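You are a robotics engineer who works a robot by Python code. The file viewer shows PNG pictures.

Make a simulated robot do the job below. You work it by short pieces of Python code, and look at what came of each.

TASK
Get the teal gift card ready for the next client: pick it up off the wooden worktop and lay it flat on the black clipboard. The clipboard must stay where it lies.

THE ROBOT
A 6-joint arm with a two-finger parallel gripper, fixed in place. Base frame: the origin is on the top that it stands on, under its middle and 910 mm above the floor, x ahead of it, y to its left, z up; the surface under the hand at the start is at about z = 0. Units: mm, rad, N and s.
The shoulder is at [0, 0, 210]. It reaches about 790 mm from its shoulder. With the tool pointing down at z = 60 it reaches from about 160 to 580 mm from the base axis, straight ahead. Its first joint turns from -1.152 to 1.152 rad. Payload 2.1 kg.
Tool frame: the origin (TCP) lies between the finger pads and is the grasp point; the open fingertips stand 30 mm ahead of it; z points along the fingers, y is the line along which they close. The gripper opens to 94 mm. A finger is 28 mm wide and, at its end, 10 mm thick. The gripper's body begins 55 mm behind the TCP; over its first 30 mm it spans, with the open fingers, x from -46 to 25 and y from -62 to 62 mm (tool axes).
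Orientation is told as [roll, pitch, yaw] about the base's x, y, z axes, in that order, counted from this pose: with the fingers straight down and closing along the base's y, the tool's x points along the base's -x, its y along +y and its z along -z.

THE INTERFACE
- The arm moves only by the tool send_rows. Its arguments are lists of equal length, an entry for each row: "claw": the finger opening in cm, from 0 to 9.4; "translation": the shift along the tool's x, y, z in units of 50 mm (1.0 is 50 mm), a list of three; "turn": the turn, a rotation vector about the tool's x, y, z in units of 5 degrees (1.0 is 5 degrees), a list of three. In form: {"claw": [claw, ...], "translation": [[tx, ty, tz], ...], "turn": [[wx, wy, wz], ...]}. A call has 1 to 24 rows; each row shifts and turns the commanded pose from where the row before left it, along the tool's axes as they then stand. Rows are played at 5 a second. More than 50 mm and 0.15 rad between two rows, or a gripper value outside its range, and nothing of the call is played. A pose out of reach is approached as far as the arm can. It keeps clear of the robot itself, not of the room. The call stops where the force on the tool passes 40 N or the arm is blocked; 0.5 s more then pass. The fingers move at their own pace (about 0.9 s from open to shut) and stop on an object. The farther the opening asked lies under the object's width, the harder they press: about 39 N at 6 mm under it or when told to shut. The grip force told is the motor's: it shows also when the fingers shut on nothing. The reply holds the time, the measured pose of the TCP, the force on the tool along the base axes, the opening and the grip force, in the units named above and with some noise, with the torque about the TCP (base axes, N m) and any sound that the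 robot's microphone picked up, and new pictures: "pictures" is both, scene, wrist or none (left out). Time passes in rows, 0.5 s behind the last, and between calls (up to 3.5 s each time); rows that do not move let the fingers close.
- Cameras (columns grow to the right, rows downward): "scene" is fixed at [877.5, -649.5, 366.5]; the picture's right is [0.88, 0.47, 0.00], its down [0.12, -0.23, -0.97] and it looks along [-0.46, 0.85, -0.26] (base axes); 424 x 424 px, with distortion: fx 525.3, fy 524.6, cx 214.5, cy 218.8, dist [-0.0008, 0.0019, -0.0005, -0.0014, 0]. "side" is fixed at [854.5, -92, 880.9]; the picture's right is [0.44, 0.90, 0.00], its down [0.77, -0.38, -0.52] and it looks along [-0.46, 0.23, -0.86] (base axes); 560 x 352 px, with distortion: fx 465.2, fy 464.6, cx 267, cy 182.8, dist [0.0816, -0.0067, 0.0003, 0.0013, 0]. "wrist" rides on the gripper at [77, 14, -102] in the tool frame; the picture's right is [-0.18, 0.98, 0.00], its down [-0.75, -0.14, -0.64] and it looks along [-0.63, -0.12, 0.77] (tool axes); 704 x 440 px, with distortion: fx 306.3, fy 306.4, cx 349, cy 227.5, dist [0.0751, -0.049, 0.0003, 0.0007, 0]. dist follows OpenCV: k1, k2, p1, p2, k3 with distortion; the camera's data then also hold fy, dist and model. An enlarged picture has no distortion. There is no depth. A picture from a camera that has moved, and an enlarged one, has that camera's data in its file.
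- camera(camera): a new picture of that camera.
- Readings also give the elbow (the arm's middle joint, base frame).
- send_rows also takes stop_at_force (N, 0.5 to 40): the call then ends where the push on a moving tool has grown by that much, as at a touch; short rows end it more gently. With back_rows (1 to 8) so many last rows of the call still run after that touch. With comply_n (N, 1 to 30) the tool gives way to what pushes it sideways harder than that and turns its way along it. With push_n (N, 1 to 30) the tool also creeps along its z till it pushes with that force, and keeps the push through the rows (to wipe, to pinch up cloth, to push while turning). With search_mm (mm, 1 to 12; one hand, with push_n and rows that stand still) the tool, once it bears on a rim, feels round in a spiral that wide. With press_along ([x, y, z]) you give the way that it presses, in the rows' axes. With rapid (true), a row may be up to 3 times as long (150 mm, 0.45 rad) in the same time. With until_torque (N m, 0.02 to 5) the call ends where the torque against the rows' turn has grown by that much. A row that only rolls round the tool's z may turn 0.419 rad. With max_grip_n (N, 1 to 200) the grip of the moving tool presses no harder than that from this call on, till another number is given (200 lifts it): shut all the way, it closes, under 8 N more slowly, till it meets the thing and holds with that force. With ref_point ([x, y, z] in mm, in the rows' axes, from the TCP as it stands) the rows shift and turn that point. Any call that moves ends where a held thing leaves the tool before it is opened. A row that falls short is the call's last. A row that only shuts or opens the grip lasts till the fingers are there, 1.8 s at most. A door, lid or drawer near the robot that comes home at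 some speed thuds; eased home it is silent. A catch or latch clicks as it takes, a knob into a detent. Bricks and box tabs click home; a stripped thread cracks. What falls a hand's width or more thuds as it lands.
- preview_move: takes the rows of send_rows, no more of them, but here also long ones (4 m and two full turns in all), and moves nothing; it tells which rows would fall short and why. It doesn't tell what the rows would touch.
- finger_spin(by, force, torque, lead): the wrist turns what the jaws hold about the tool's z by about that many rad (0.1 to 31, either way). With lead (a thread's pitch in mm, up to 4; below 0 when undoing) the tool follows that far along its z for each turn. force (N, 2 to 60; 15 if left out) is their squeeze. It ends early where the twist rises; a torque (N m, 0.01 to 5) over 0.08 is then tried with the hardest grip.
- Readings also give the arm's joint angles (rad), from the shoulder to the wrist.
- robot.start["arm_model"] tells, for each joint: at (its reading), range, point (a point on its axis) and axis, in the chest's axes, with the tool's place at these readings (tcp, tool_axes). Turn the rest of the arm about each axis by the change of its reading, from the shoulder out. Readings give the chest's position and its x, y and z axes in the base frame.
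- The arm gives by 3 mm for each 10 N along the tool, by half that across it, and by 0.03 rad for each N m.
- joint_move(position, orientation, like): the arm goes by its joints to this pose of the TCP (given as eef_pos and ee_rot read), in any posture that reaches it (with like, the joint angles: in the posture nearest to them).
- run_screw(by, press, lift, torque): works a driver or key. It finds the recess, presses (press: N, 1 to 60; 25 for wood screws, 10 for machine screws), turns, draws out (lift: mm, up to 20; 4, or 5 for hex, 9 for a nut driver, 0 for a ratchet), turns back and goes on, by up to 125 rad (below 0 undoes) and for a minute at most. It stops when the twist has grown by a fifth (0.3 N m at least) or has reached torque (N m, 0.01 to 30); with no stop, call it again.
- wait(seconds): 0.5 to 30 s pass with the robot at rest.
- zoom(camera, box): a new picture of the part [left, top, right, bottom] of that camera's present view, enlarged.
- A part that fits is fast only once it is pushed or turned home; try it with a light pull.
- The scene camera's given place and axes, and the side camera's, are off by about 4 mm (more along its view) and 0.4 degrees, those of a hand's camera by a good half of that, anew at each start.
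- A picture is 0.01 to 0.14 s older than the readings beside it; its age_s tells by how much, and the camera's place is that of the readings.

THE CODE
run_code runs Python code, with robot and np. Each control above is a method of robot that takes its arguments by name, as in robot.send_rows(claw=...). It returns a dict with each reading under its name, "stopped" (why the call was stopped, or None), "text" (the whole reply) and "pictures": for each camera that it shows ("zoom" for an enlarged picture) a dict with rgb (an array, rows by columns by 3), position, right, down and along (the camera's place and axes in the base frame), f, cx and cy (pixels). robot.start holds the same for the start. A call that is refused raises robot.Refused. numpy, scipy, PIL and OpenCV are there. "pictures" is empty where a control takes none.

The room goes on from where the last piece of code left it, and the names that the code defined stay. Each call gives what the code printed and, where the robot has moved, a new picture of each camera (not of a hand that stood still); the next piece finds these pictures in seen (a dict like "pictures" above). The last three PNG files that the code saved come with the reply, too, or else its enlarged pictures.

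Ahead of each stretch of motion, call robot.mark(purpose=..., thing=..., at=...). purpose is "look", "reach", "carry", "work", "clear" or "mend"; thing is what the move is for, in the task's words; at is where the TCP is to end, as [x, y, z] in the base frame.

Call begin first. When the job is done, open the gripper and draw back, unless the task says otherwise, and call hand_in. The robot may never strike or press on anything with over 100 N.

Request:
begin()

```text
The code runs in /workdir/runs/start0.
time_s: 0.0
eef_pos: [311.7, 141.0, 272.0]
ee_rot: [0.0, -0.001, 0.0]
force: [-0.7, 0.0, 0.1]
moment: [-0.01, 0.02, -0.01]
finger_gap: 93.8
finger_force: 0.0
joint angles: [-0.426, -0.031, 0.0, 1.534, 0.0, 1.571, 0.426]
elbow: [-5.9, -3.7, 461.3]
chest position: [0.6, 0.1, 210.6]
chest axes: [[1.0, 0.0, 0.0], [0.0, 1.0, 0.0], [0.0, 0.0, 1.0]]
at 0 s; pictures: scene, wrist, side
```

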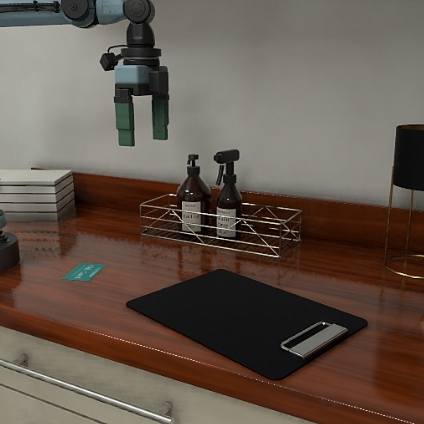

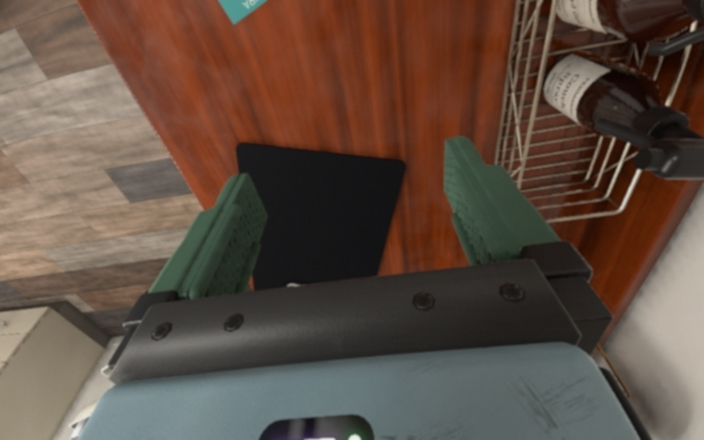

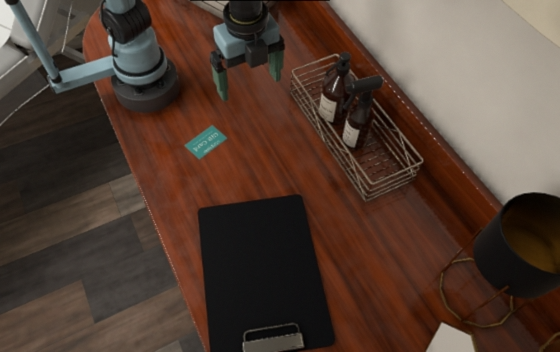

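```python
print(robot.start.keys())
print(robot.start['arm_model'])
for k,v in robot.start['pictures'].items():
    print(k,{a:b for a,b in v.items() if a!='rgb'})
z1=robot.zoom(camera='side',box=[170,105,245,180])
z2=robot.zoom(camera='scene',box=[45,235,125,315])
z3=robot.zoom(camera='side',box=[70,40,350,352])
for z in (z1,z2,z3):
    print({a:b for a,b in z['pictures']['zoom'].items() if a!='rgb'}, z['pictures']['zoom']['rgb'].shape)
```

```text
dict_keys(['stopped', 'text', 'time_s', 'eef_pos', 'ee_rot', 'force', 'moment', 'finger_gap', 'finger_force', 'joint angles', 'elbow', 'chest position', 'chest axes', 'pictures', 'arm_model'])
{'at': [-0.42534, -0.03159, 0.0, 1.53467, 0.0, 1.57062, 0.42516], 'range': [[-1.11701, 1.11701], [-0.90757, 1.46608], [0.0, 0.0], [0.48869, 2.9147], [-2.86234, 2.86234], [-2.00713, 2.00713], [-3.00197, 3.00197]], 'point': [[0.0, 0.0, -110.0], [0.0, 0.0, 0.0], [-2.2, -1.0, 75.0], [-7.2, -3.3, 249.9], [220.4, 99.8, 258.9], [311.5, 141.1, 258.9], [311.5, 141.1, 197.9]], 'axis': [[0.0, 0.0, -1.0], [0.0, 0.0, 0.0], [0.0, 0.0, 0.0], [0.0, 0.0, 0.0], [0.9109, 0.4126, 0.0], [-0.4126, 0.9109, 0.0], [0.0001, 0.0, -1.0]], 'slides': [False, False, False, False, False, False, False], 'tcp': [311.5, 141.1, 62.9], 'tool_axes': [[-1.0, -0.0001, -0.0001], [-0.0001, 1.0, 0.0], [0.0001, 0.0, -1.0]]}
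scene {'position': array([ 877.5, -649.5,  366.5]), 'right': array([0.8818, 0.4715, 0.    ]), 'down': array([ 0.1234, -0.2309, -0.9651]), 'along': array([-0.4551,  0.8511, -0.2618]), 'f': 525.3, 'cx': 214.5, 'cy': 218.8, 'fy': 524.6, 'dist': array([-0.0008,  0.0019, -0.0005, -0.0014,  0.    ]), 'model': 'radial', 'age_s': 0.045}
wrist {'position': array([234.8, 155.4, 375. ]), 'right': array([ 1.865e-01,  9.824e-01, -1.000e-04]), 'down': array([ 0.7539, -0.1431,  0.6413]), 'along': array([ 0.63  , -0.1197, -0.7673]), 'f': 306.3, 'cx': 349.0, 'cy': 227.5, 'fy': 306.4, 'dist': array([ 0.0751, -0.049 ,  0.0003,  0.0007,  0.    ]), 'model': 'radial', 'age_s': 0.044}
side {'position': array([854.5, -92. , 880.9]), 'right': array([0.4427, 0.8967, 0.    ]), 'down': array([ 0.7672, -0.3787, -0.5176]), 'along': array([-0.4642,  0.2291, -0.8556]), 'f': 465.2, 'cx': 267.0, 'cy': 182.8, 'fy': 464.6, 'dist': array([ 0.0816, -0.0067,  0.0003,  0.0013,  0.    ]), 'model': 'radial', 'age_s': 0.027}
{'position': array([854.5, -92. , 880.9]), 'right': array([0.4427, 0.8967, 0.    ]), 'down': array([ 0.7672, -0.3787, -0.5176]), 'along': array([-0.4642,  0.2291, -0.8556]), 'f': 2172.5, 'cx': 557.0, 'cy': 362.9, 'age_s': 0.027} (350, 560, 3)
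{'position': array([ 877.5, -649.5,  366.5]), 'right': array([0.8818, 0.4715, 0.    ]), 'down': array([ 0.1234, -0.2309, -0.9651]), 'along': array([-0.4551,  0.8511, -0.2618]), 'f': 2781.1, 'cx': 896.9, 'cy': -86.0, 'age_s': 0.045} (424, 424, 3)
{'position': array([854.5, -92. , 880.9]), 'right': array([0.4427, 0.8967, 0.    ]), 'down': array([ 0.7672, -0.3787, -0.5176]), 'along': array([-0.4642,  0.2291, -0.8556]), 'f': 526.4, 'cx': 326.8, 'cy': 160.4, 'age_s': 0.027} (350, 560, 3)
at 0 s; pictures: 002_zoom.png, 003_zoom.png, 004_zoom.png
```

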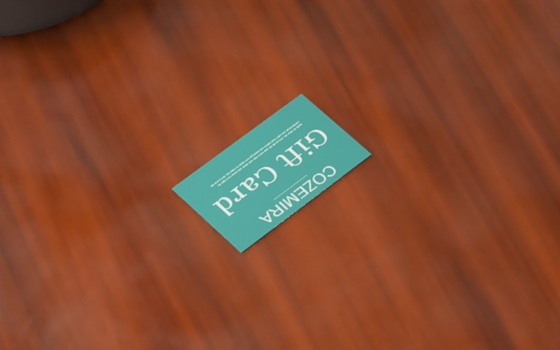

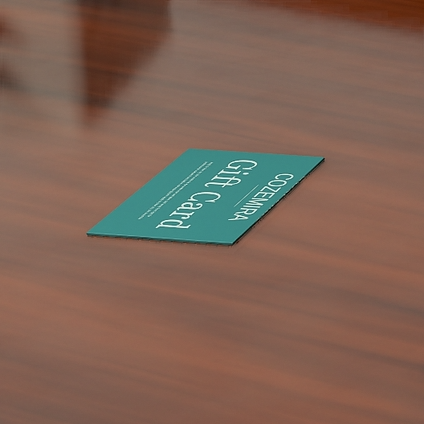

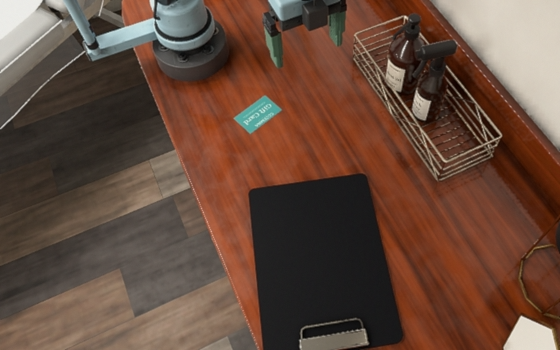

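```python
import cv2
from PIL import Image
def ray(p,u,v):
    if 'dist' in p:
        K=np.array([[p['f'],0,p['cx']],[0,p.get('fy',p['f']),p['cy']],[0,0,1]])
        x,y=cv2.undistortPoints(np.array([[[u,v]]],float),K,np.array(p['dist']))[0,0]
    else:
        x,y=(u-p['cx'])/p['f'],(v-p['cy'])/p['f']
    d=p['right']*x+p['down']*y+p['along']
    return np.array(p['position']),d/np.linalg.norm(d)
def onz(p,u,v,z=0):
    o,d=ray(p,u,v); return o+d*(z-o[2])/d[2]
def tri(*rs):
    A=np.zeros((3,3));b=np.zeros(3)
    for o,d in rs:
        M=np.eye(3)-np.outer(d,d);A+=M;b+=M@o
    x=np.linalg.solve(A,b)
    return x,[np.linalg.norm(np.cross(x-o,d)) for o,d in rs]
def proj(p,X):
    q=np.array(X,float)-p['position']; x,y,z=q@p['right'],q@p['down'],q@p['along']
    if 'dist' in p:
        K=np.array([[p['f'],0,p['cx']],[0,p.get('fy',p['f']),p['cy']],[0,0,1]])
        return cv2.projectPoints(np.array([[x,y,z]]),np.zeros(3),np.zeros(3),K,np.array(p['dist']))[0].ravel()
    return np.array([p['cx']+p['f']*x/z,p['cy']+p['f']*y/z])
np.set_printoptions(precision=2,suppress=True)
Z1=z1['pictures']['zoom'];Z2=z2['pictures']['zoom'];Z3=z3['pictures']['zoom']
c1=[(172,188.5),(302,94),(371,155),(241.5,252)]
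c2=[(87,233),(189,149),(324,157),(232,243)]
C=[]
for a,b in zip(c1,c2):
    x,e=tri(ray(Z1,*a),ray(Z2,*b));C.append(x)
    print(onz(Z1,*a),onz(Z2,*b),x,e)
C=np.array(C);print([np.linalg.norm(C[i]-C[i-1]) for i in range(4)])
S=robot.start['pictures']
print('wrist',onz(S['wrist'],234,24))
for a in [(139,60),(175,150),(210,235),(256,345)]: print('edge',onz(Z3,*a))
for a in [(0,304),(200,361),(400,421)]: print('edge sc',onz(S['scene'],*a))
for a in [(78,0),(140,110),(200,205)]: print('edge wr',onz(S['wrist'],*a))
for a in [(248,189),(365,173),(405,343)]: print('cb',onz(Z3,*a))
for a in [(124,304),(220,268),(370,321),(276,381)]: print('cb',onz(S['scene'],*a))
z4=robot.zoom(camera='scene',box=[0,250,170,420])
z5=robot.zoom(camera='scene',box=[58,263,98,290])
z6=robot.zoom(camera='scene',box=[95,60,195,160])
```

```text
[200.64  16.85   0.  ] [191.    26.74   0.  ] [203.65  15.66   5.75] [np.float64(1.1508866302806264), np.float64(1.1508866302804877)]
[174.38  98.     0.  ] [163.26 110.05   0.  ] [177.88  96.14   6.4 ] [np.float64(1.2959415264324563), np.float64(1.2959415264325849)]
[225.55 114.07   0.  ] [214.69 127.49   0.  ] [229.26 112.02   7.02] [np.float64(1.1905419973447102), np.float64(1.1905419973447307)]
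[251.44  33.58   0.  ] [242.58  43.65  -0.  ] [254.21  32.34   5.75] [np.float64(1.0759687928850266), np.float64(1.0759687928850892)]
[np.float64(53.246236720903156), np.float64(84.50746658360038), np.float64(53.780515120664575), np.float64(83.50852068962384)]
wrist [258.06  32.69   0.  ]
edge [ -39.89 -113.62   -0.  ]
edge [ 221.97 -114.93    0.  ]
edge [ 424.27 -114.31    0.  ]
edge [ 638.17 -112.65    0.  ]
edge sc [ 181.64 -105.32    0.  ]
edge sc [ 565.33 -106.57    0.  ]
edge sc [ 822.47 -112.93    0.  ]
edge wr [ 208.77 -109.34    0.  ]
edge wr [ 318.2  -112.69    0.  ]
edge wr [ 458.72 -112.19    0.  ]
cb [367.27 -17.94   0.  ]
cb [434.64 197.35  -0.  ]
cb [741.91 104.53   0.  ]
cb [363.58  -8.11   0.  ]
cb [425.75 218.44   0.  ]
cb [739.43 120.71   0.  ]
cb [ 672.52 -103.5     0.  ]
at 0 s; pictures: 005_zoom.png, 006_zoom.png, 007_zoom.png
```

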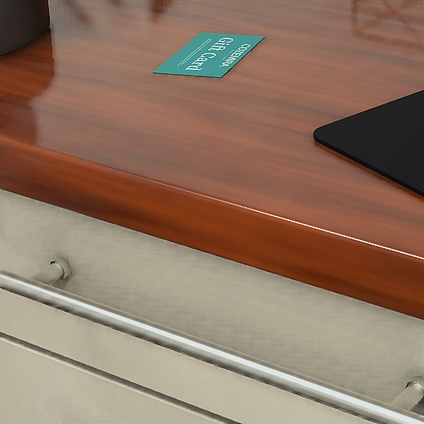

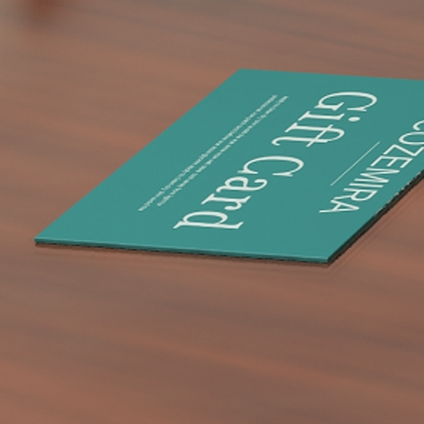

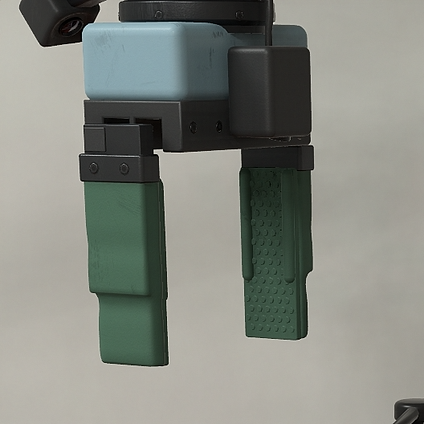

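```python
z7=robot.zoom(camera='scene',box=[110,105,175,155])
z8=robot.zoom(camera='wrist',box=[420,125,540,235])
z9=robot.zoom(camera='wrist',box=[190,160,300,260])
```

```text
at 0 s; pictures: 008_zoom.png, 009_zoom.png, 010_zoom.png
```

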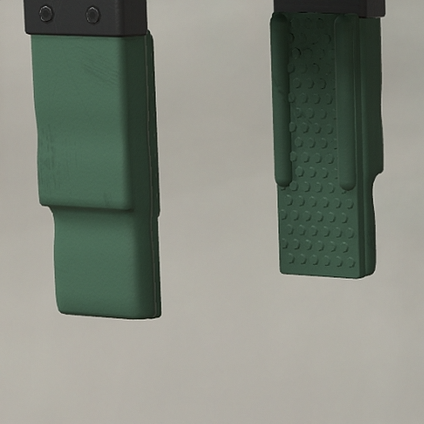

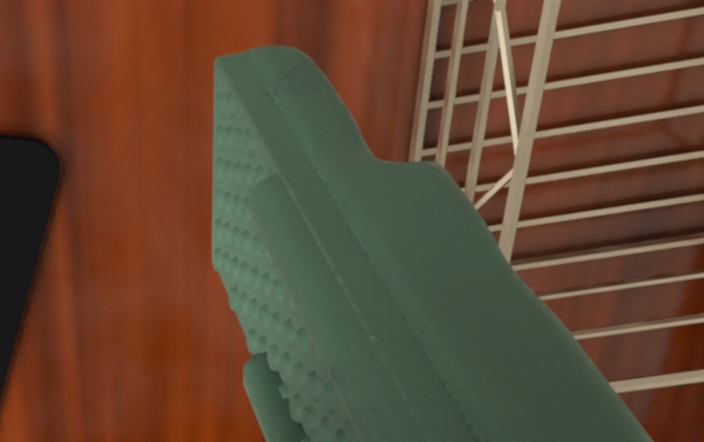

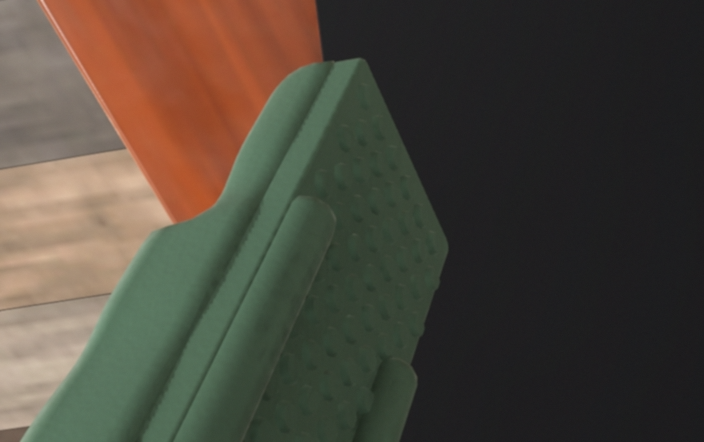

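```python
from scipy.spatial.transform import Rotation as Rot, Slerp
R0=np.diag([-1.,1,-1])
def Rof(rpy): return Rot.from_euler('xyz',rpy).as_matrix()@R0
def rows_from(p0,Ra,poses,claws):
    T=[];W=[];p=np.array(p0,float);R=Ra
    for q,Q in poses:
        T.append((R.T@(np.array(q)-p)/50).tolist())
        W.append((Rot.from_matrix(R.T@Q).as_rotvec()/np.radians(5)).tolist())
        p=np.array(q,float);R=Q
    return dict(claw=[float(c) for c in claws],translation=T,turn=W)
def ease(n):
    t=np.arange(1,n+1)/n; return t*t*(3-2*t)
def line(st,p1,rpy1,n,c0,c1):
    p0=np.array(st['eef_pos'],float);Ra=Rof(st['ee_rot']);Rb=Rof(rpy1)
    sl=Slerp([0,1],Rot.from_matrix([Ra,Rb]));s=ease(n)
    return rows_from(p0,Ra,[(p0+(np.array(p1)-p0)*k,sl(k).as_matrix()) for k in s],c0+(c1-c0)*s)
def show(r):
    for k in ('stopped','time_s','eef_pos','ee_rot','force','moment','finger_gap','finger_force','joint angles'):
        v=r.get(k); print(k, list(np.round(v,4)) if isinstance(v,(list,np.ndarray)) else v)
print('basket',onz(S['side'],292,95),onz(S['side'],365,200))
tgt=[218,64,62]
rows=line(robot.start,tgt,[0,0,np.radians(-72.2)],14,9.4,7.2)
print(robot.preview_move(**rows)['text'])
robot.mark(purpose='reach',thing='teal gift card',at=[218,64,30])
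r=robot.send_rows(**rows,pictures='wrist');print(r['text'])
```

```text
basket [174.67 312.89   0.  ] [508.97 314.06   0.  ]
every row is in reach
time_s: 3.4
eef_pos: [217.2, 64.8, 60.9]
ee_rot: [0.002, 0.0, -1.261]
force: [0.0, 0.1, 0.0]
moment: [0.02, 0.02, -0.02]
finger_gap: 72.0
finger_force: 0.1
joint angles: [-0.286, -0.089, 0.0, 2.506, 0.0, 1.571, 1.546]
elbow: [-20.2, -6.4, 458.2]
joints allow a turn about the tool's z of: [1.396, -4.538]
chest position: [0.6, 0.1, 210.6]
chest axes: [[1.0, 0.0, 0.0], [0.0, 1.0, 0.0], [0.0, 0.0, 1.0]]
at 3 s; pictures: scene, wrist, side
```

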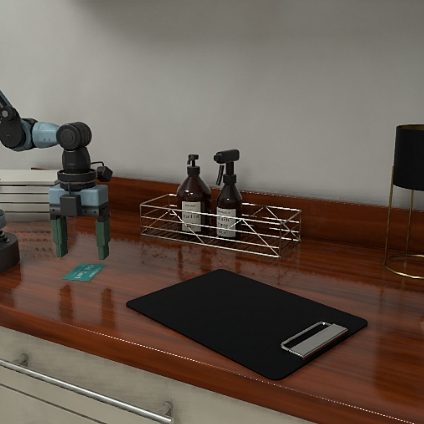

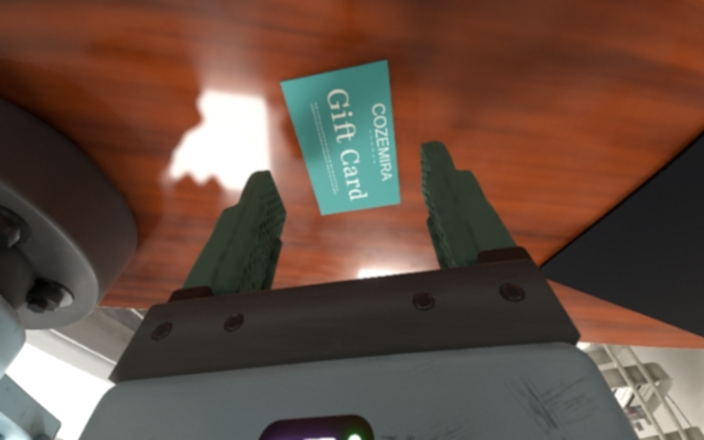

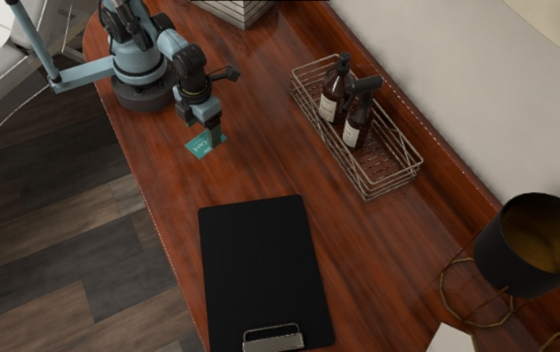

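```python
zz=robot.zoom(camera='wrist',box=[230,45,470,235]);Z=zz['pictures']['zoom']
def card_corners(Z):
    im=Z['rgb'].astype(float)
    sc=(im[...,1]+im[...,2])/2-im[...,0]
    m=((im[...,2]-im[...,0]>20)&(im[...,1]>90)).astype(np.uint8)
    m=cv2.morphologyEx(m,cv2.MORPH_OPEN,np.ones((3,3)))
    cs,_=cv2.findContours(m,cv2.RETR_EXTERNAL,cv2.CHAIN_APPROX_NONE)
    c=max(cs,key=cv2.contourArea);h=cv2.convexHull(c)
    q=cv2.approxPolyDP(h,0.03*cv2.arcLength(h,True),True)[:,0].astype(float)
    pts=c[:,0].astype(float);L=[]
    for i in range(len(q)):
        a,b=q[i],q[(i+1)%len(q)];d=(b-a);n=np.linalg.norm(d);d/=n
        t=(pts-a)@d;e=(pts-a)@np.array([-d[1],d[0]])
        s=pts[(t>.1*n)&(t<.9*n)&(abs(e)<4)]
        L.append(cv2.fitLine(s.astype(np.float32),cv2.DIST_HUBER,0,.01,.01).ravel())
    out=[]
    for i in range(len(q)):
        a,b=L[i-1],L[i];t=np.linalg.solve(np.array([a[:2],-b[:2]]).T,b[2:]-a[2:]);out.append(a[2:]+t[0]*a[:2])
    return np.array(out)
cc=card_corners(Z);print(cc)
for z in (-2,0,1,3):
    P=np.array([onz(Z,*c,z) for c in cc]);print(z,P.mean(0),[round(np.linalg.norm(P[i]-P[i-1]),1) for i in range(4)],[round(np.degrees(np.arctan2(*(P[i]-P[i-1])[[1,0]]))%90,1) for i in range(4)])
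print(P)
Rm=Rof(r['ee_rot']);pm=np.array(r['eef_pos'])
for sx in (14,-14):
    for sy in (36,-36):
        print(sx,sy,proj(Z,pm+Rm@np.array([sx,sy,30])))
print(zz.keys())
```

```text
[[437.13  34.94]
 [470.31 365.21]
 [285.19 392.86]
 [189.52  84.8 ]]
-2 [216.18  59.86  -2.  ] [np.float64(53.5), np.float64(84.9), np.float64(53.4), np.float64(85.0)] [np.float64(17.6), np.float64(17.9), np.float64(17.7), np.float64(17.9)]
0 [216.06  60.82   0.  ] [np.float64(52.8), np.float64(83.9), np.float64(52.8), np.float64(84.0)] [np.float64(17.6), np.float64(17.9), np.float64(17.7), np.float64(17.9)]
1 [216.    61.31   1.  ] [np.float64(52.5), np.float64(83.4), np.float64(52.4), np.float64(83.5)] [np.float64(17.6), np.float64(17.9), np.float64(17.7), np.float64(17.9)]
3 [215.88  62.27   3.  ] [np.float64(51.9), np.float64(82.4), np.float64(51.8), np.float64(82.5)] [np.float64(17.6), np.float64(17.9), np.float64(17.7), np.float64(17.9)]
[[227.93 109.33   3.  ]
 [253.23  30.93   3.  ]
 [203.88  15.19   3.  ]
 [178.49  93.65   3.  ]]
14 36 [528.93 199.39]
14 -36 [169.43 262.04]
-14 36 [532.5  322.79]
-14 -36 [211.36 372.34]
dict_keys(['stopped', 'text', '2.37 times; it has an f, cx and cy of its own', 'pictures'])
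at 3 s; pictures: 014_zoom.png
```

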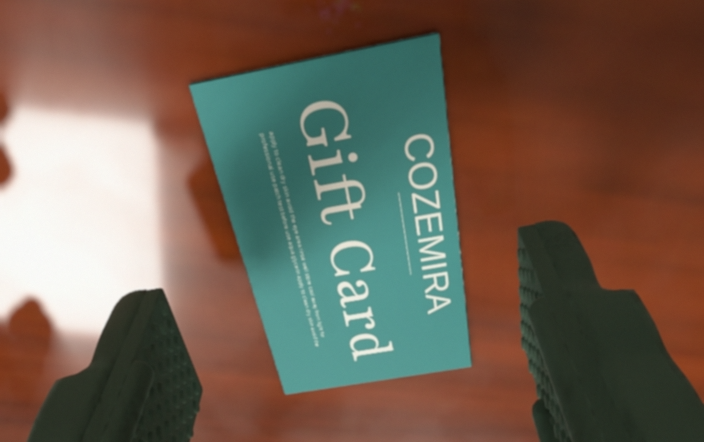

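```python
dz=[4,5,5,5,4,2,1]+[0.6]*17
cl=list(np.linspace(7.2,6.6,3)[1:])+[6.6]*22
robot.mark(purpose='reach',thing='teal gift card',at=[217,64,30])
r=robot.send_rows(claw=cl,translation=[[0,0,d/50] for d in dz],turn=[[0,0,0]]*24,stop_at_force=3,pictures='wrist');print(r['text'])
a=robot.zoom(camera='scene',box=[45,235,125,315])
b=robot.zoom(camera='wrist',box=[230,85,470,275])
```

```text
time_s: 8.3
eef_pos: [217.9, 64.2, 29.7]
ee_rot: [0.002, 0.0, -1.261]
force: [1.0, 0.1, -0.2]
moment: [0.0, -0.03, -0.01]
finger_gap: 66.2
finger_force: 0.1
joint angles: [-0.286, 0.131, 0.0, 2.758, 0.0, 1.571, 1.546]
elbow: [27.4, 10.6, 458.6]
joints allow a turn about the tool's z of: [1.396, -4.538]
chest position: [0.6, 0.1, 210.6]
chest axes: [[1.0, 0.0, 0.0], [0.0, 1.0, 0.0], [0.0, 0.0, 1.0]]
stopped in row 22: the force on the tool changed by as much as was asked; the commanded pose now lies on the row's line, as far along as the tool got
at 8 s; pictures: scene, wrist, side, 016_zoom.png, 017_zoom.png
```

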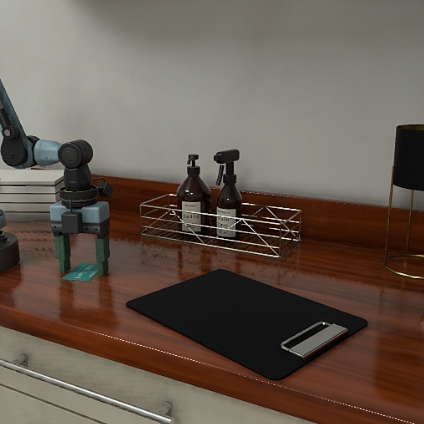

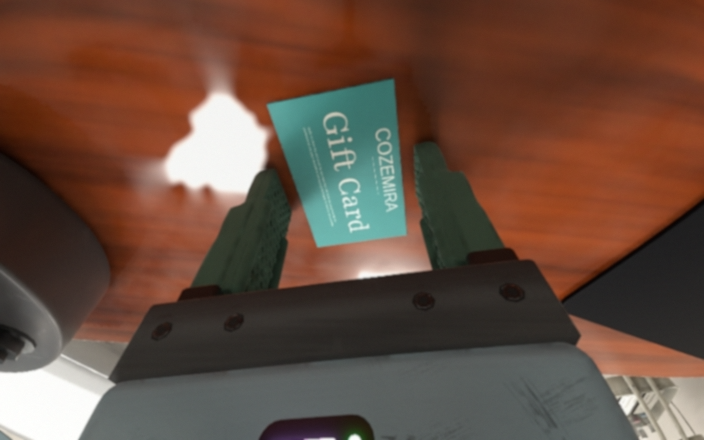

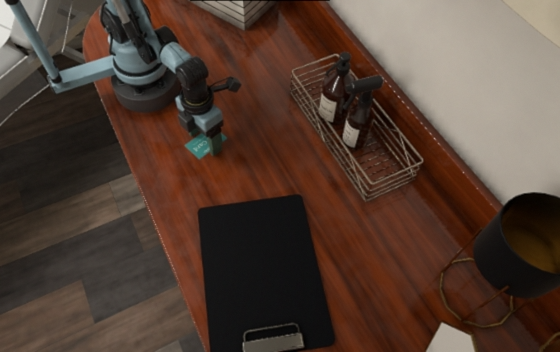

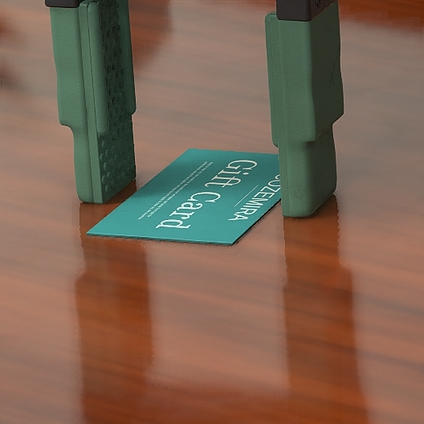

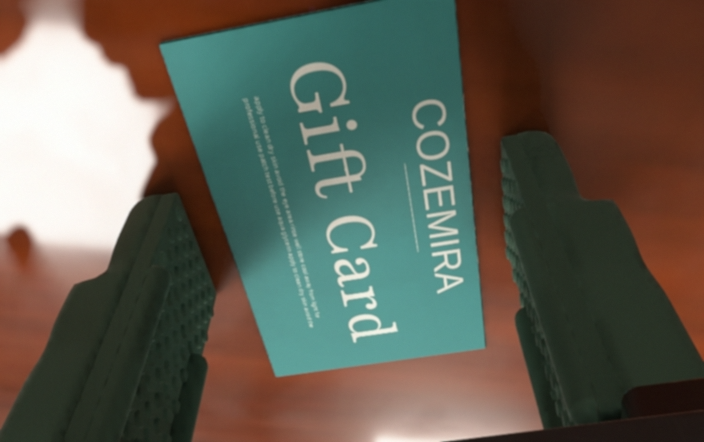

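```python
robot.mark(purpose='reach',thing='teal gift card',at=[218,64,29.5])
n=9
r=robot.send_rows(claw=[6.6]*5+[4.6]*4,translation=[[0,0,0]]*n,turn=[[0,0,0]]*n,push_n=4,max_grip_n=7,pictures='wrist');print(r['text'])
a=robot.zoom(camera='scene',box=[45,235,125,315])
b=robot.zoom(camera='wrist',box=[230,70,470,260])
```

```text
time_s: 11.2
eef_pos: [218.0, 64.2, 29.7]
ee_rot: [0.002, 0.0, -1.261]
force: [-0.9, -1.0, 16.1]
mean force: [-0.04, 0.07, 3.39]
moment: [0.02, -0.06, -0.02]
finger_gap: 53.5
finger_force: 8.7
joint angles: [-0.286, 0.133, 0.0, 2.758, 0.0, 1.571, 1.546]
elbow: [34.0, 8.0, 459.5]
joints allow a turn about the tool's z of: [1.396, -4.538]
chest position: [0.6, 0.1, 210.6]
chest axes: [[1.0, 0.0, 0.0], [0.0, 1.0, 0.0], [0.0, 0.0, 1.0]]
at 11 s; pictures: scene, wrist, side, 020_zoom.png, 021_zoom.png
```

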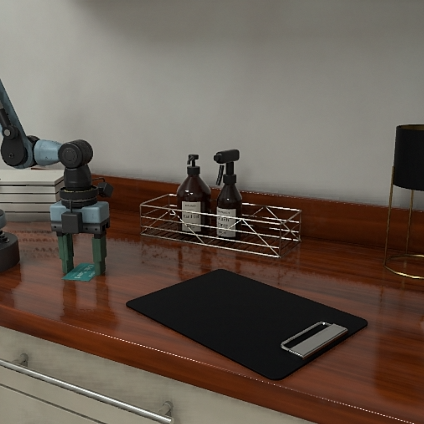

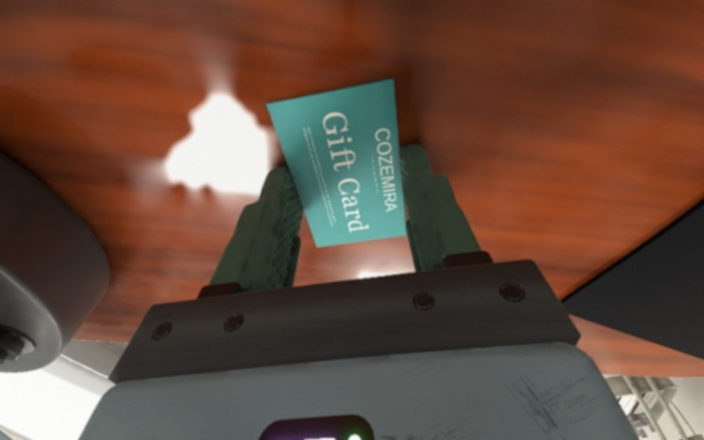

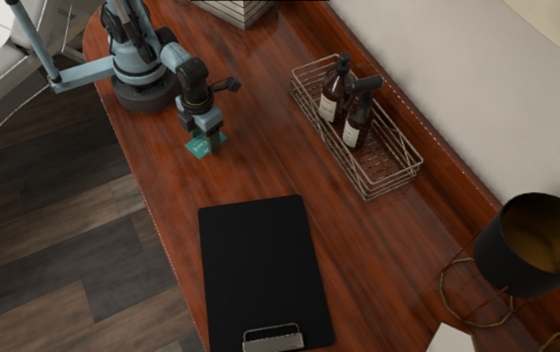

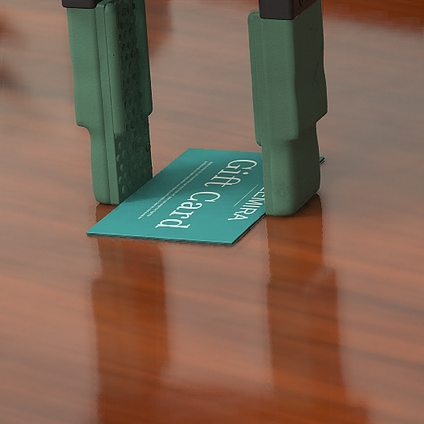

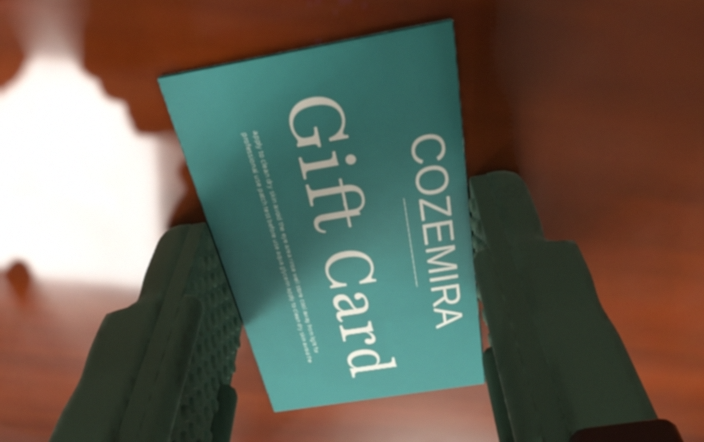

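```python
robot.mark(purpose='carry',thing='teal gift card',at=[218,64,52])
s=np.diff(np.r_[0,ease(7)])*26
r=robot.send_rows(claw=[4.6]*7,translation=[[0,0,-d/50] for d in s],turn=[[0,0,0]]*7,pictures='wrist');print(r['text'])
a=robot.zoom(camera='scene',box=[45,225,125,305])
b=robot.zoom(camera='wrist',box=[230,70,470,260])
```

```text
time_s: 12.9
eef_pos: [217.1, 63.2, 55.0]
ee_rot: [0.002, 0.0, -1.261]
force: [-0.9, -0.2, -0.3]
moment: [-0.03, -0.01, -0.01]
finger_gap: 53.5
finger_force: 9.2
joint angles: [-0.286, -0.044, 0.0, 2.559, 0.0, 1.571, 1.546]
elbow: [-11.6, -1.4, 458.3]
joints allow a turn about the tool's z of: [1.396, -4.538]
chest position: [0.6, 0.1, 210.6]
chest axes: [[1.0, 0.0, 0.0], [0.0, 1.0, 0.0], [0.0, 0.0, 1.0]]
at 13 s; pictures: scene, wrist, side, 024_zoom.png, 025_zoom.png
```

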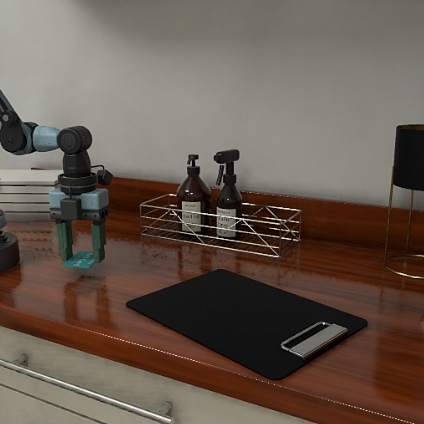

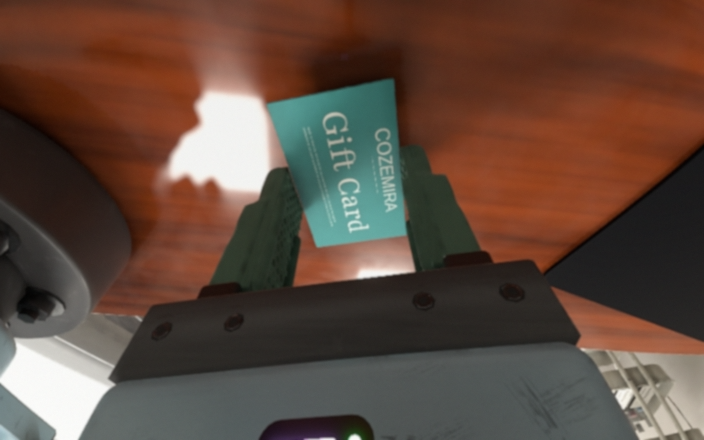

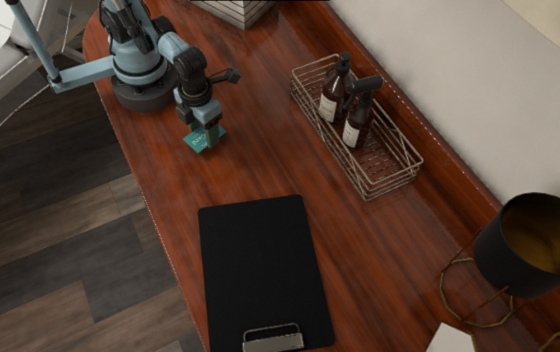

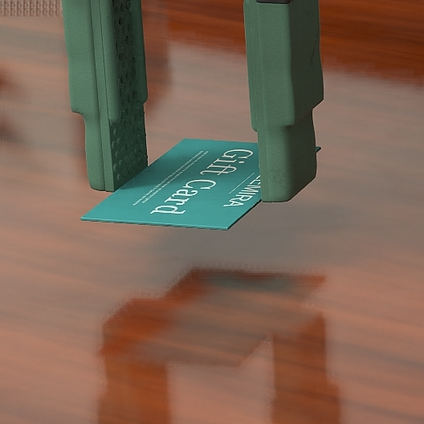

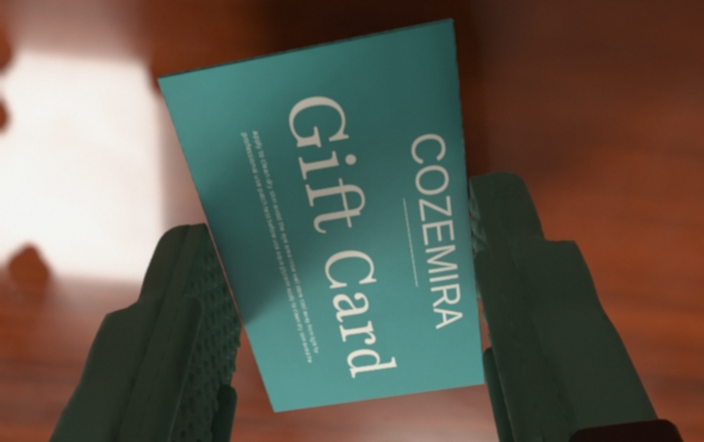

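```python
rows=line(r,[522,56,45],[0,0,np.radians(-107.2)],16,4.6,4.6)
pv=robot.preview_move(**rows)['text'];print(pv)
if 'every row is in reach' in pv:
    robot.mark(purpose='carry',thing='teal gift card',at=[522,56,33])
    r=robot.send_rows(**rows,pictures='wrist');print(r['text'])
    a=robot.zoom(camera='scene',box=[170,240,290,360])
```

```text
every row is in reach
time_s: 16.4
eef_pos: [522.7, 56.9, 45.6]
ee_rot: [0.002, 0.001, -1.868]
force: [-0.1, 0.3, -0.5]
moment: [0.03, 0.03, 0.0]
finger_gap: 53.5
finger_force: 9.2
joint angles: [-0.108, 0.948, 0.0, 2.047, -0.002, 1.569, 1.977]
elbow: [201.0, 23.4, 359.2]
joints allow a turn about the tool's z of: [0.873, -4.887]
chest position: [0.6, 0.1, 210.6]
chest axes: [[1.0, 0.0, 0.0], [0.0, 1.0, 0.0], [0.0, 0.0, 1.0]]
at 16 s; pictures: scene, wrist, side, 029_zoom.png
```

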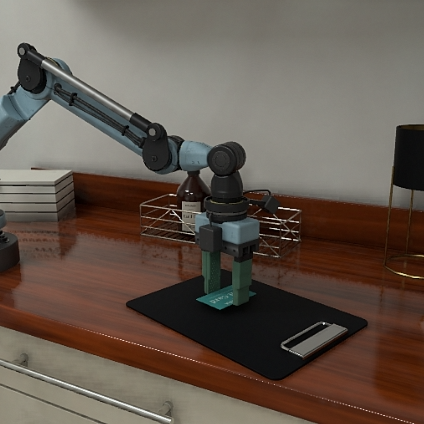

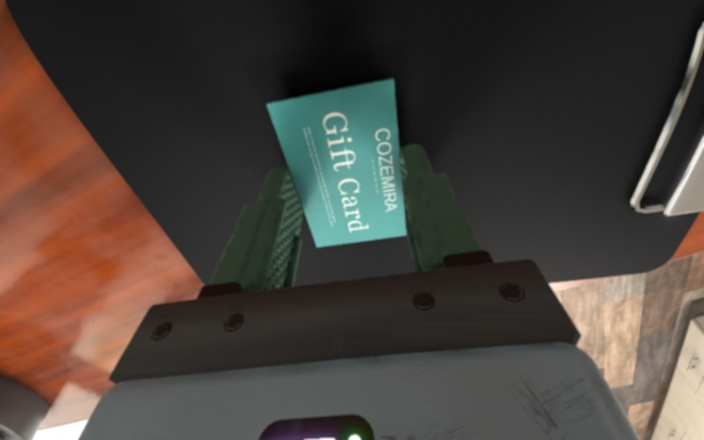

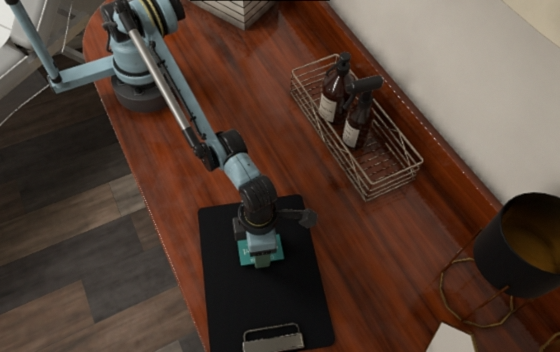

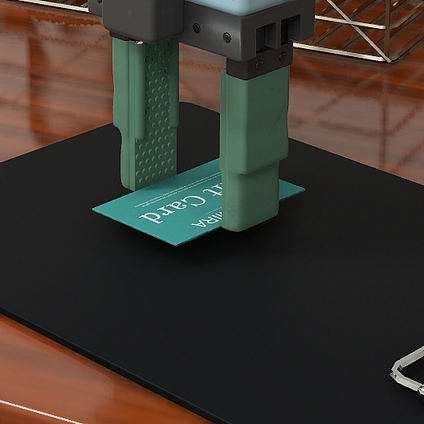

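```python
dz=[2,3,2,1]+[0.6]*16
robot.mark(purpose='carry',thing='teal gift card',at=[522,56,33])
r=robot.send_rows(claw=[4.6]*len(dz),translation=[[0,0,d/50] for d in dz],turn=[[0,0,0]]*len(dz),stop_at_force=2.5,pictures='wrist');print(r['text'])
a=robot.zoom(camera='scene',box=[180,260,275,345])
```

```text
time_s: 18.8
eef_pos: [521.6, 56.1, 35.3]
ee_rot: [0.002, 0.001, -1.868]
force: [-0.1, -0.5, 0.3]
moment: [-0.02, 0.0, 0.0]
finger_gap: 53.5
finger_force: 8.5
joint angles: [-0.108, 0.97, 0.0, 2.077, -0.002, 1.569, 1.977]
elbow: [206.3, 21.9, 352.8]
joints allow a turn about the tool's z of: [0.873, -4.887]
chest position: [0.6, 0.1, 210.6]
chest axes: [[1.0, 0.0, 0.0], [0.0, 1.0, 0.0], [0.0, 0.0, 1.0]]
stopped in row 9: the force on the tool changed by as much as was asked; the commanded pose now lies on the row's line, as far along as the tool got
at 19 s; pictures: scene, wrist, side, 032_zoom.png
```

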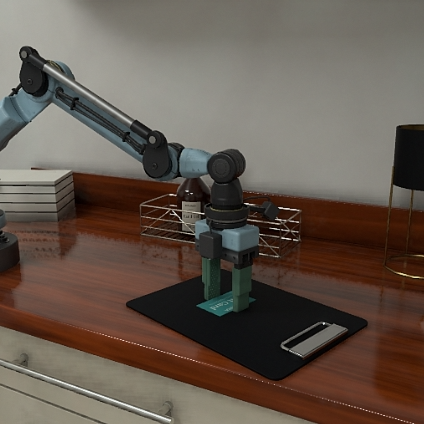

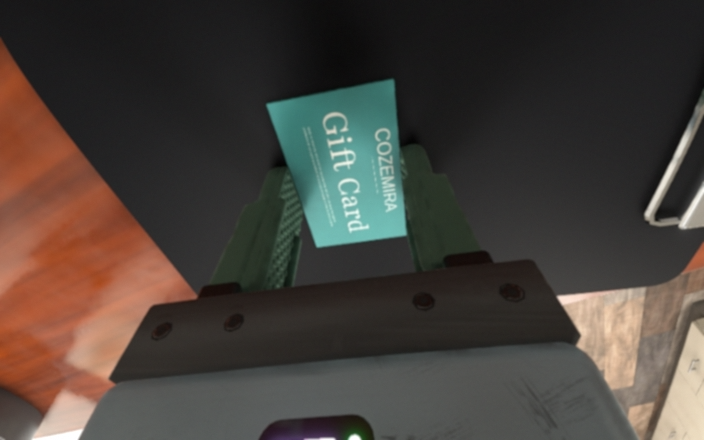

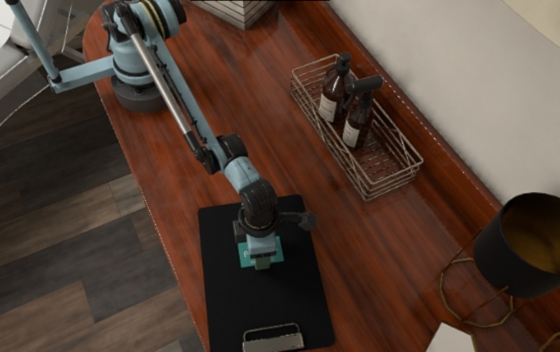

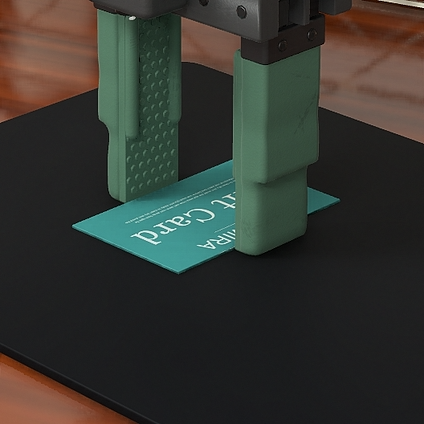

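```python
s=list(np.diff(np.r_[0,ease(8)])*125)
dz=[0,0,0]+s
rows=dict(claw=[7.2]*4+[9.4]*7,translation=[[0,0,-d/50] for d in dz],turn=[[0,0,0]]*len(dz))
pv=robot.preview_move(**rows)['text'];print(pv)
if 'every row is in reach' in pv:
    robot.mark(purpose='clear',thing='teal gift card',at=[522,56,160])
    r=robot.send_rows(**rows,pictures='wrist');print(r['text'])
    a=robot.zoom(camera='scene',box=[180,260,275,345])
    b=robot.zoom(camera='side',box=[70,40,350,352])
```

```text
every row is in reach
time_s: 21.8
eef_pos: [523.2, 55.4, 158.3]
ee_rot: [0.002, 0.001, -1.868]
force: [0.0, 0.0, -0.6]
moment: [0.01, -0.01, 0.01]
finger_gap: 93.6
finger_force: 0.0
joint angles: [-0.106, 0.789, 0.0, 1.696, -0.002, 1.569, 1.976]
elbow: [175.4, 17.8, 387.2]
joints allow a turn about the tool's z of: [0.873, -4.887]
chest position: [0.6, 0.1, 210.6]
chest axes: [[1.0, 0.0, 0.0], [0.0, 1.0, 0.0], [0.0, 0.0, 1.0]]
at 22 s; pictures: scene, wrist, side, 036_zoom.png, 037_zoom.png
```

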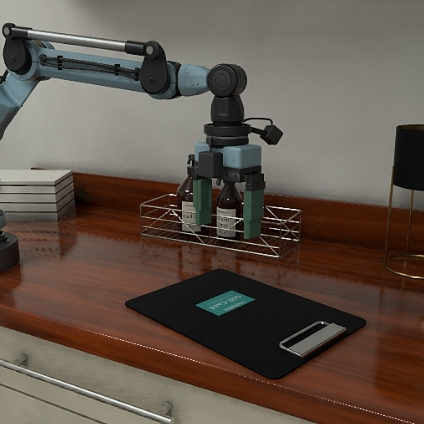

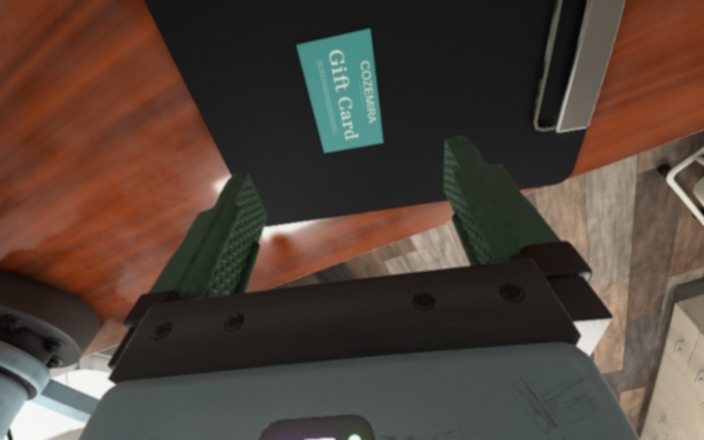

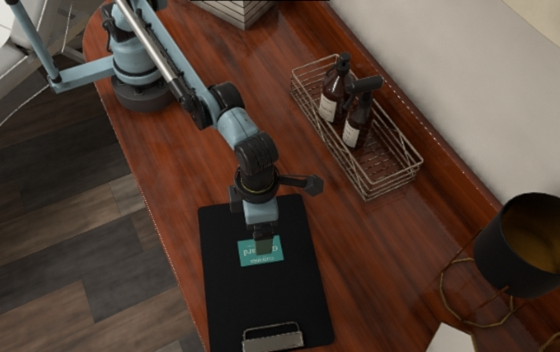

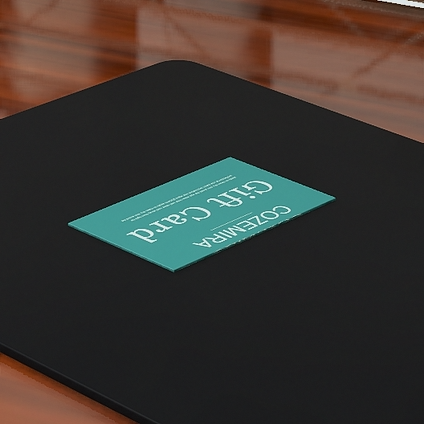

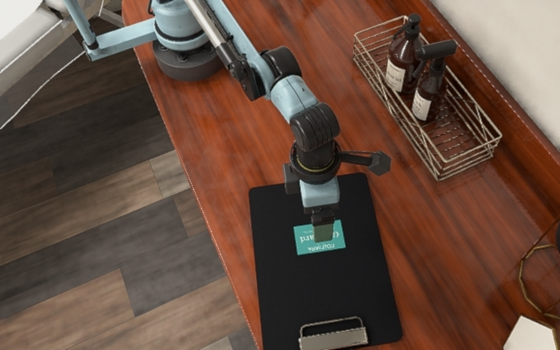

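```python
def shift(A,B,u,v,h=12,m=6,k=8):
    g=lambda im,hh:cv2.resize(cv2.cvtColor(np.ascontiguousarray(im[v-hh:v+hh,u-hh:u+hh]),cv2.COLOR_RGB2GRAY),None,fx=k,fy=k,interpolation=cv2.INTER_CUBIC)
    res=cv2.matchTemplate(g(B['rgb'],h+m),g(A['rgb'],h),cv2.TM_CCOEFF_NORMED)
    _,s,_,l=cv2.minMaxLoc(res);d=np.array(l)/k-m
    return d,onz(B,u+d[0],v+d[1])-onz(A,u,v),round(s,3)
for nm,u,v in [('near corner',130,304),('far corner',220,272),('clip corner',362,322),('edge corner',276,375),('basket',280,245)]:
    print(nm,shift(S['scene'],seen['scene'],u,v))
for nm,u,v in [('near corner',201,211),('clip',250,332)]:
    print('side',nm,shift(S['side'],seen['side'],u,v))
```

```text
near corner (array([-0.88, -0.5 ]), array([-2.5 ,  0.93,  0.  ]), 0.994)
far corner (array([-0.25, -0.25]), array([-1.05,  0.97,  0.  ]), 0.99)
clip corner (array([-1.62, -0.62]), array([-2.72,  0.98,  0.  ]), 0.993)
edge corner (array([-0.12, -0.25]), array([-0.36,  0.47,  0.  ]), 0.943)
basket (array([0., 0.]), array([0., 0., 0.]), 0.923)
side near corner (array([-0.12, -1.  ]), array([-2.36,  0.67,  0.  ]), 0.994)
side clip (array([-0.12, -1.5 ]), array([-2.52,  0.93,  0.  ]), 0.972)
at 22 s; pictures: none, as the robot has not moved
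```

Request:
hand_in()

```text
Handed in.
```

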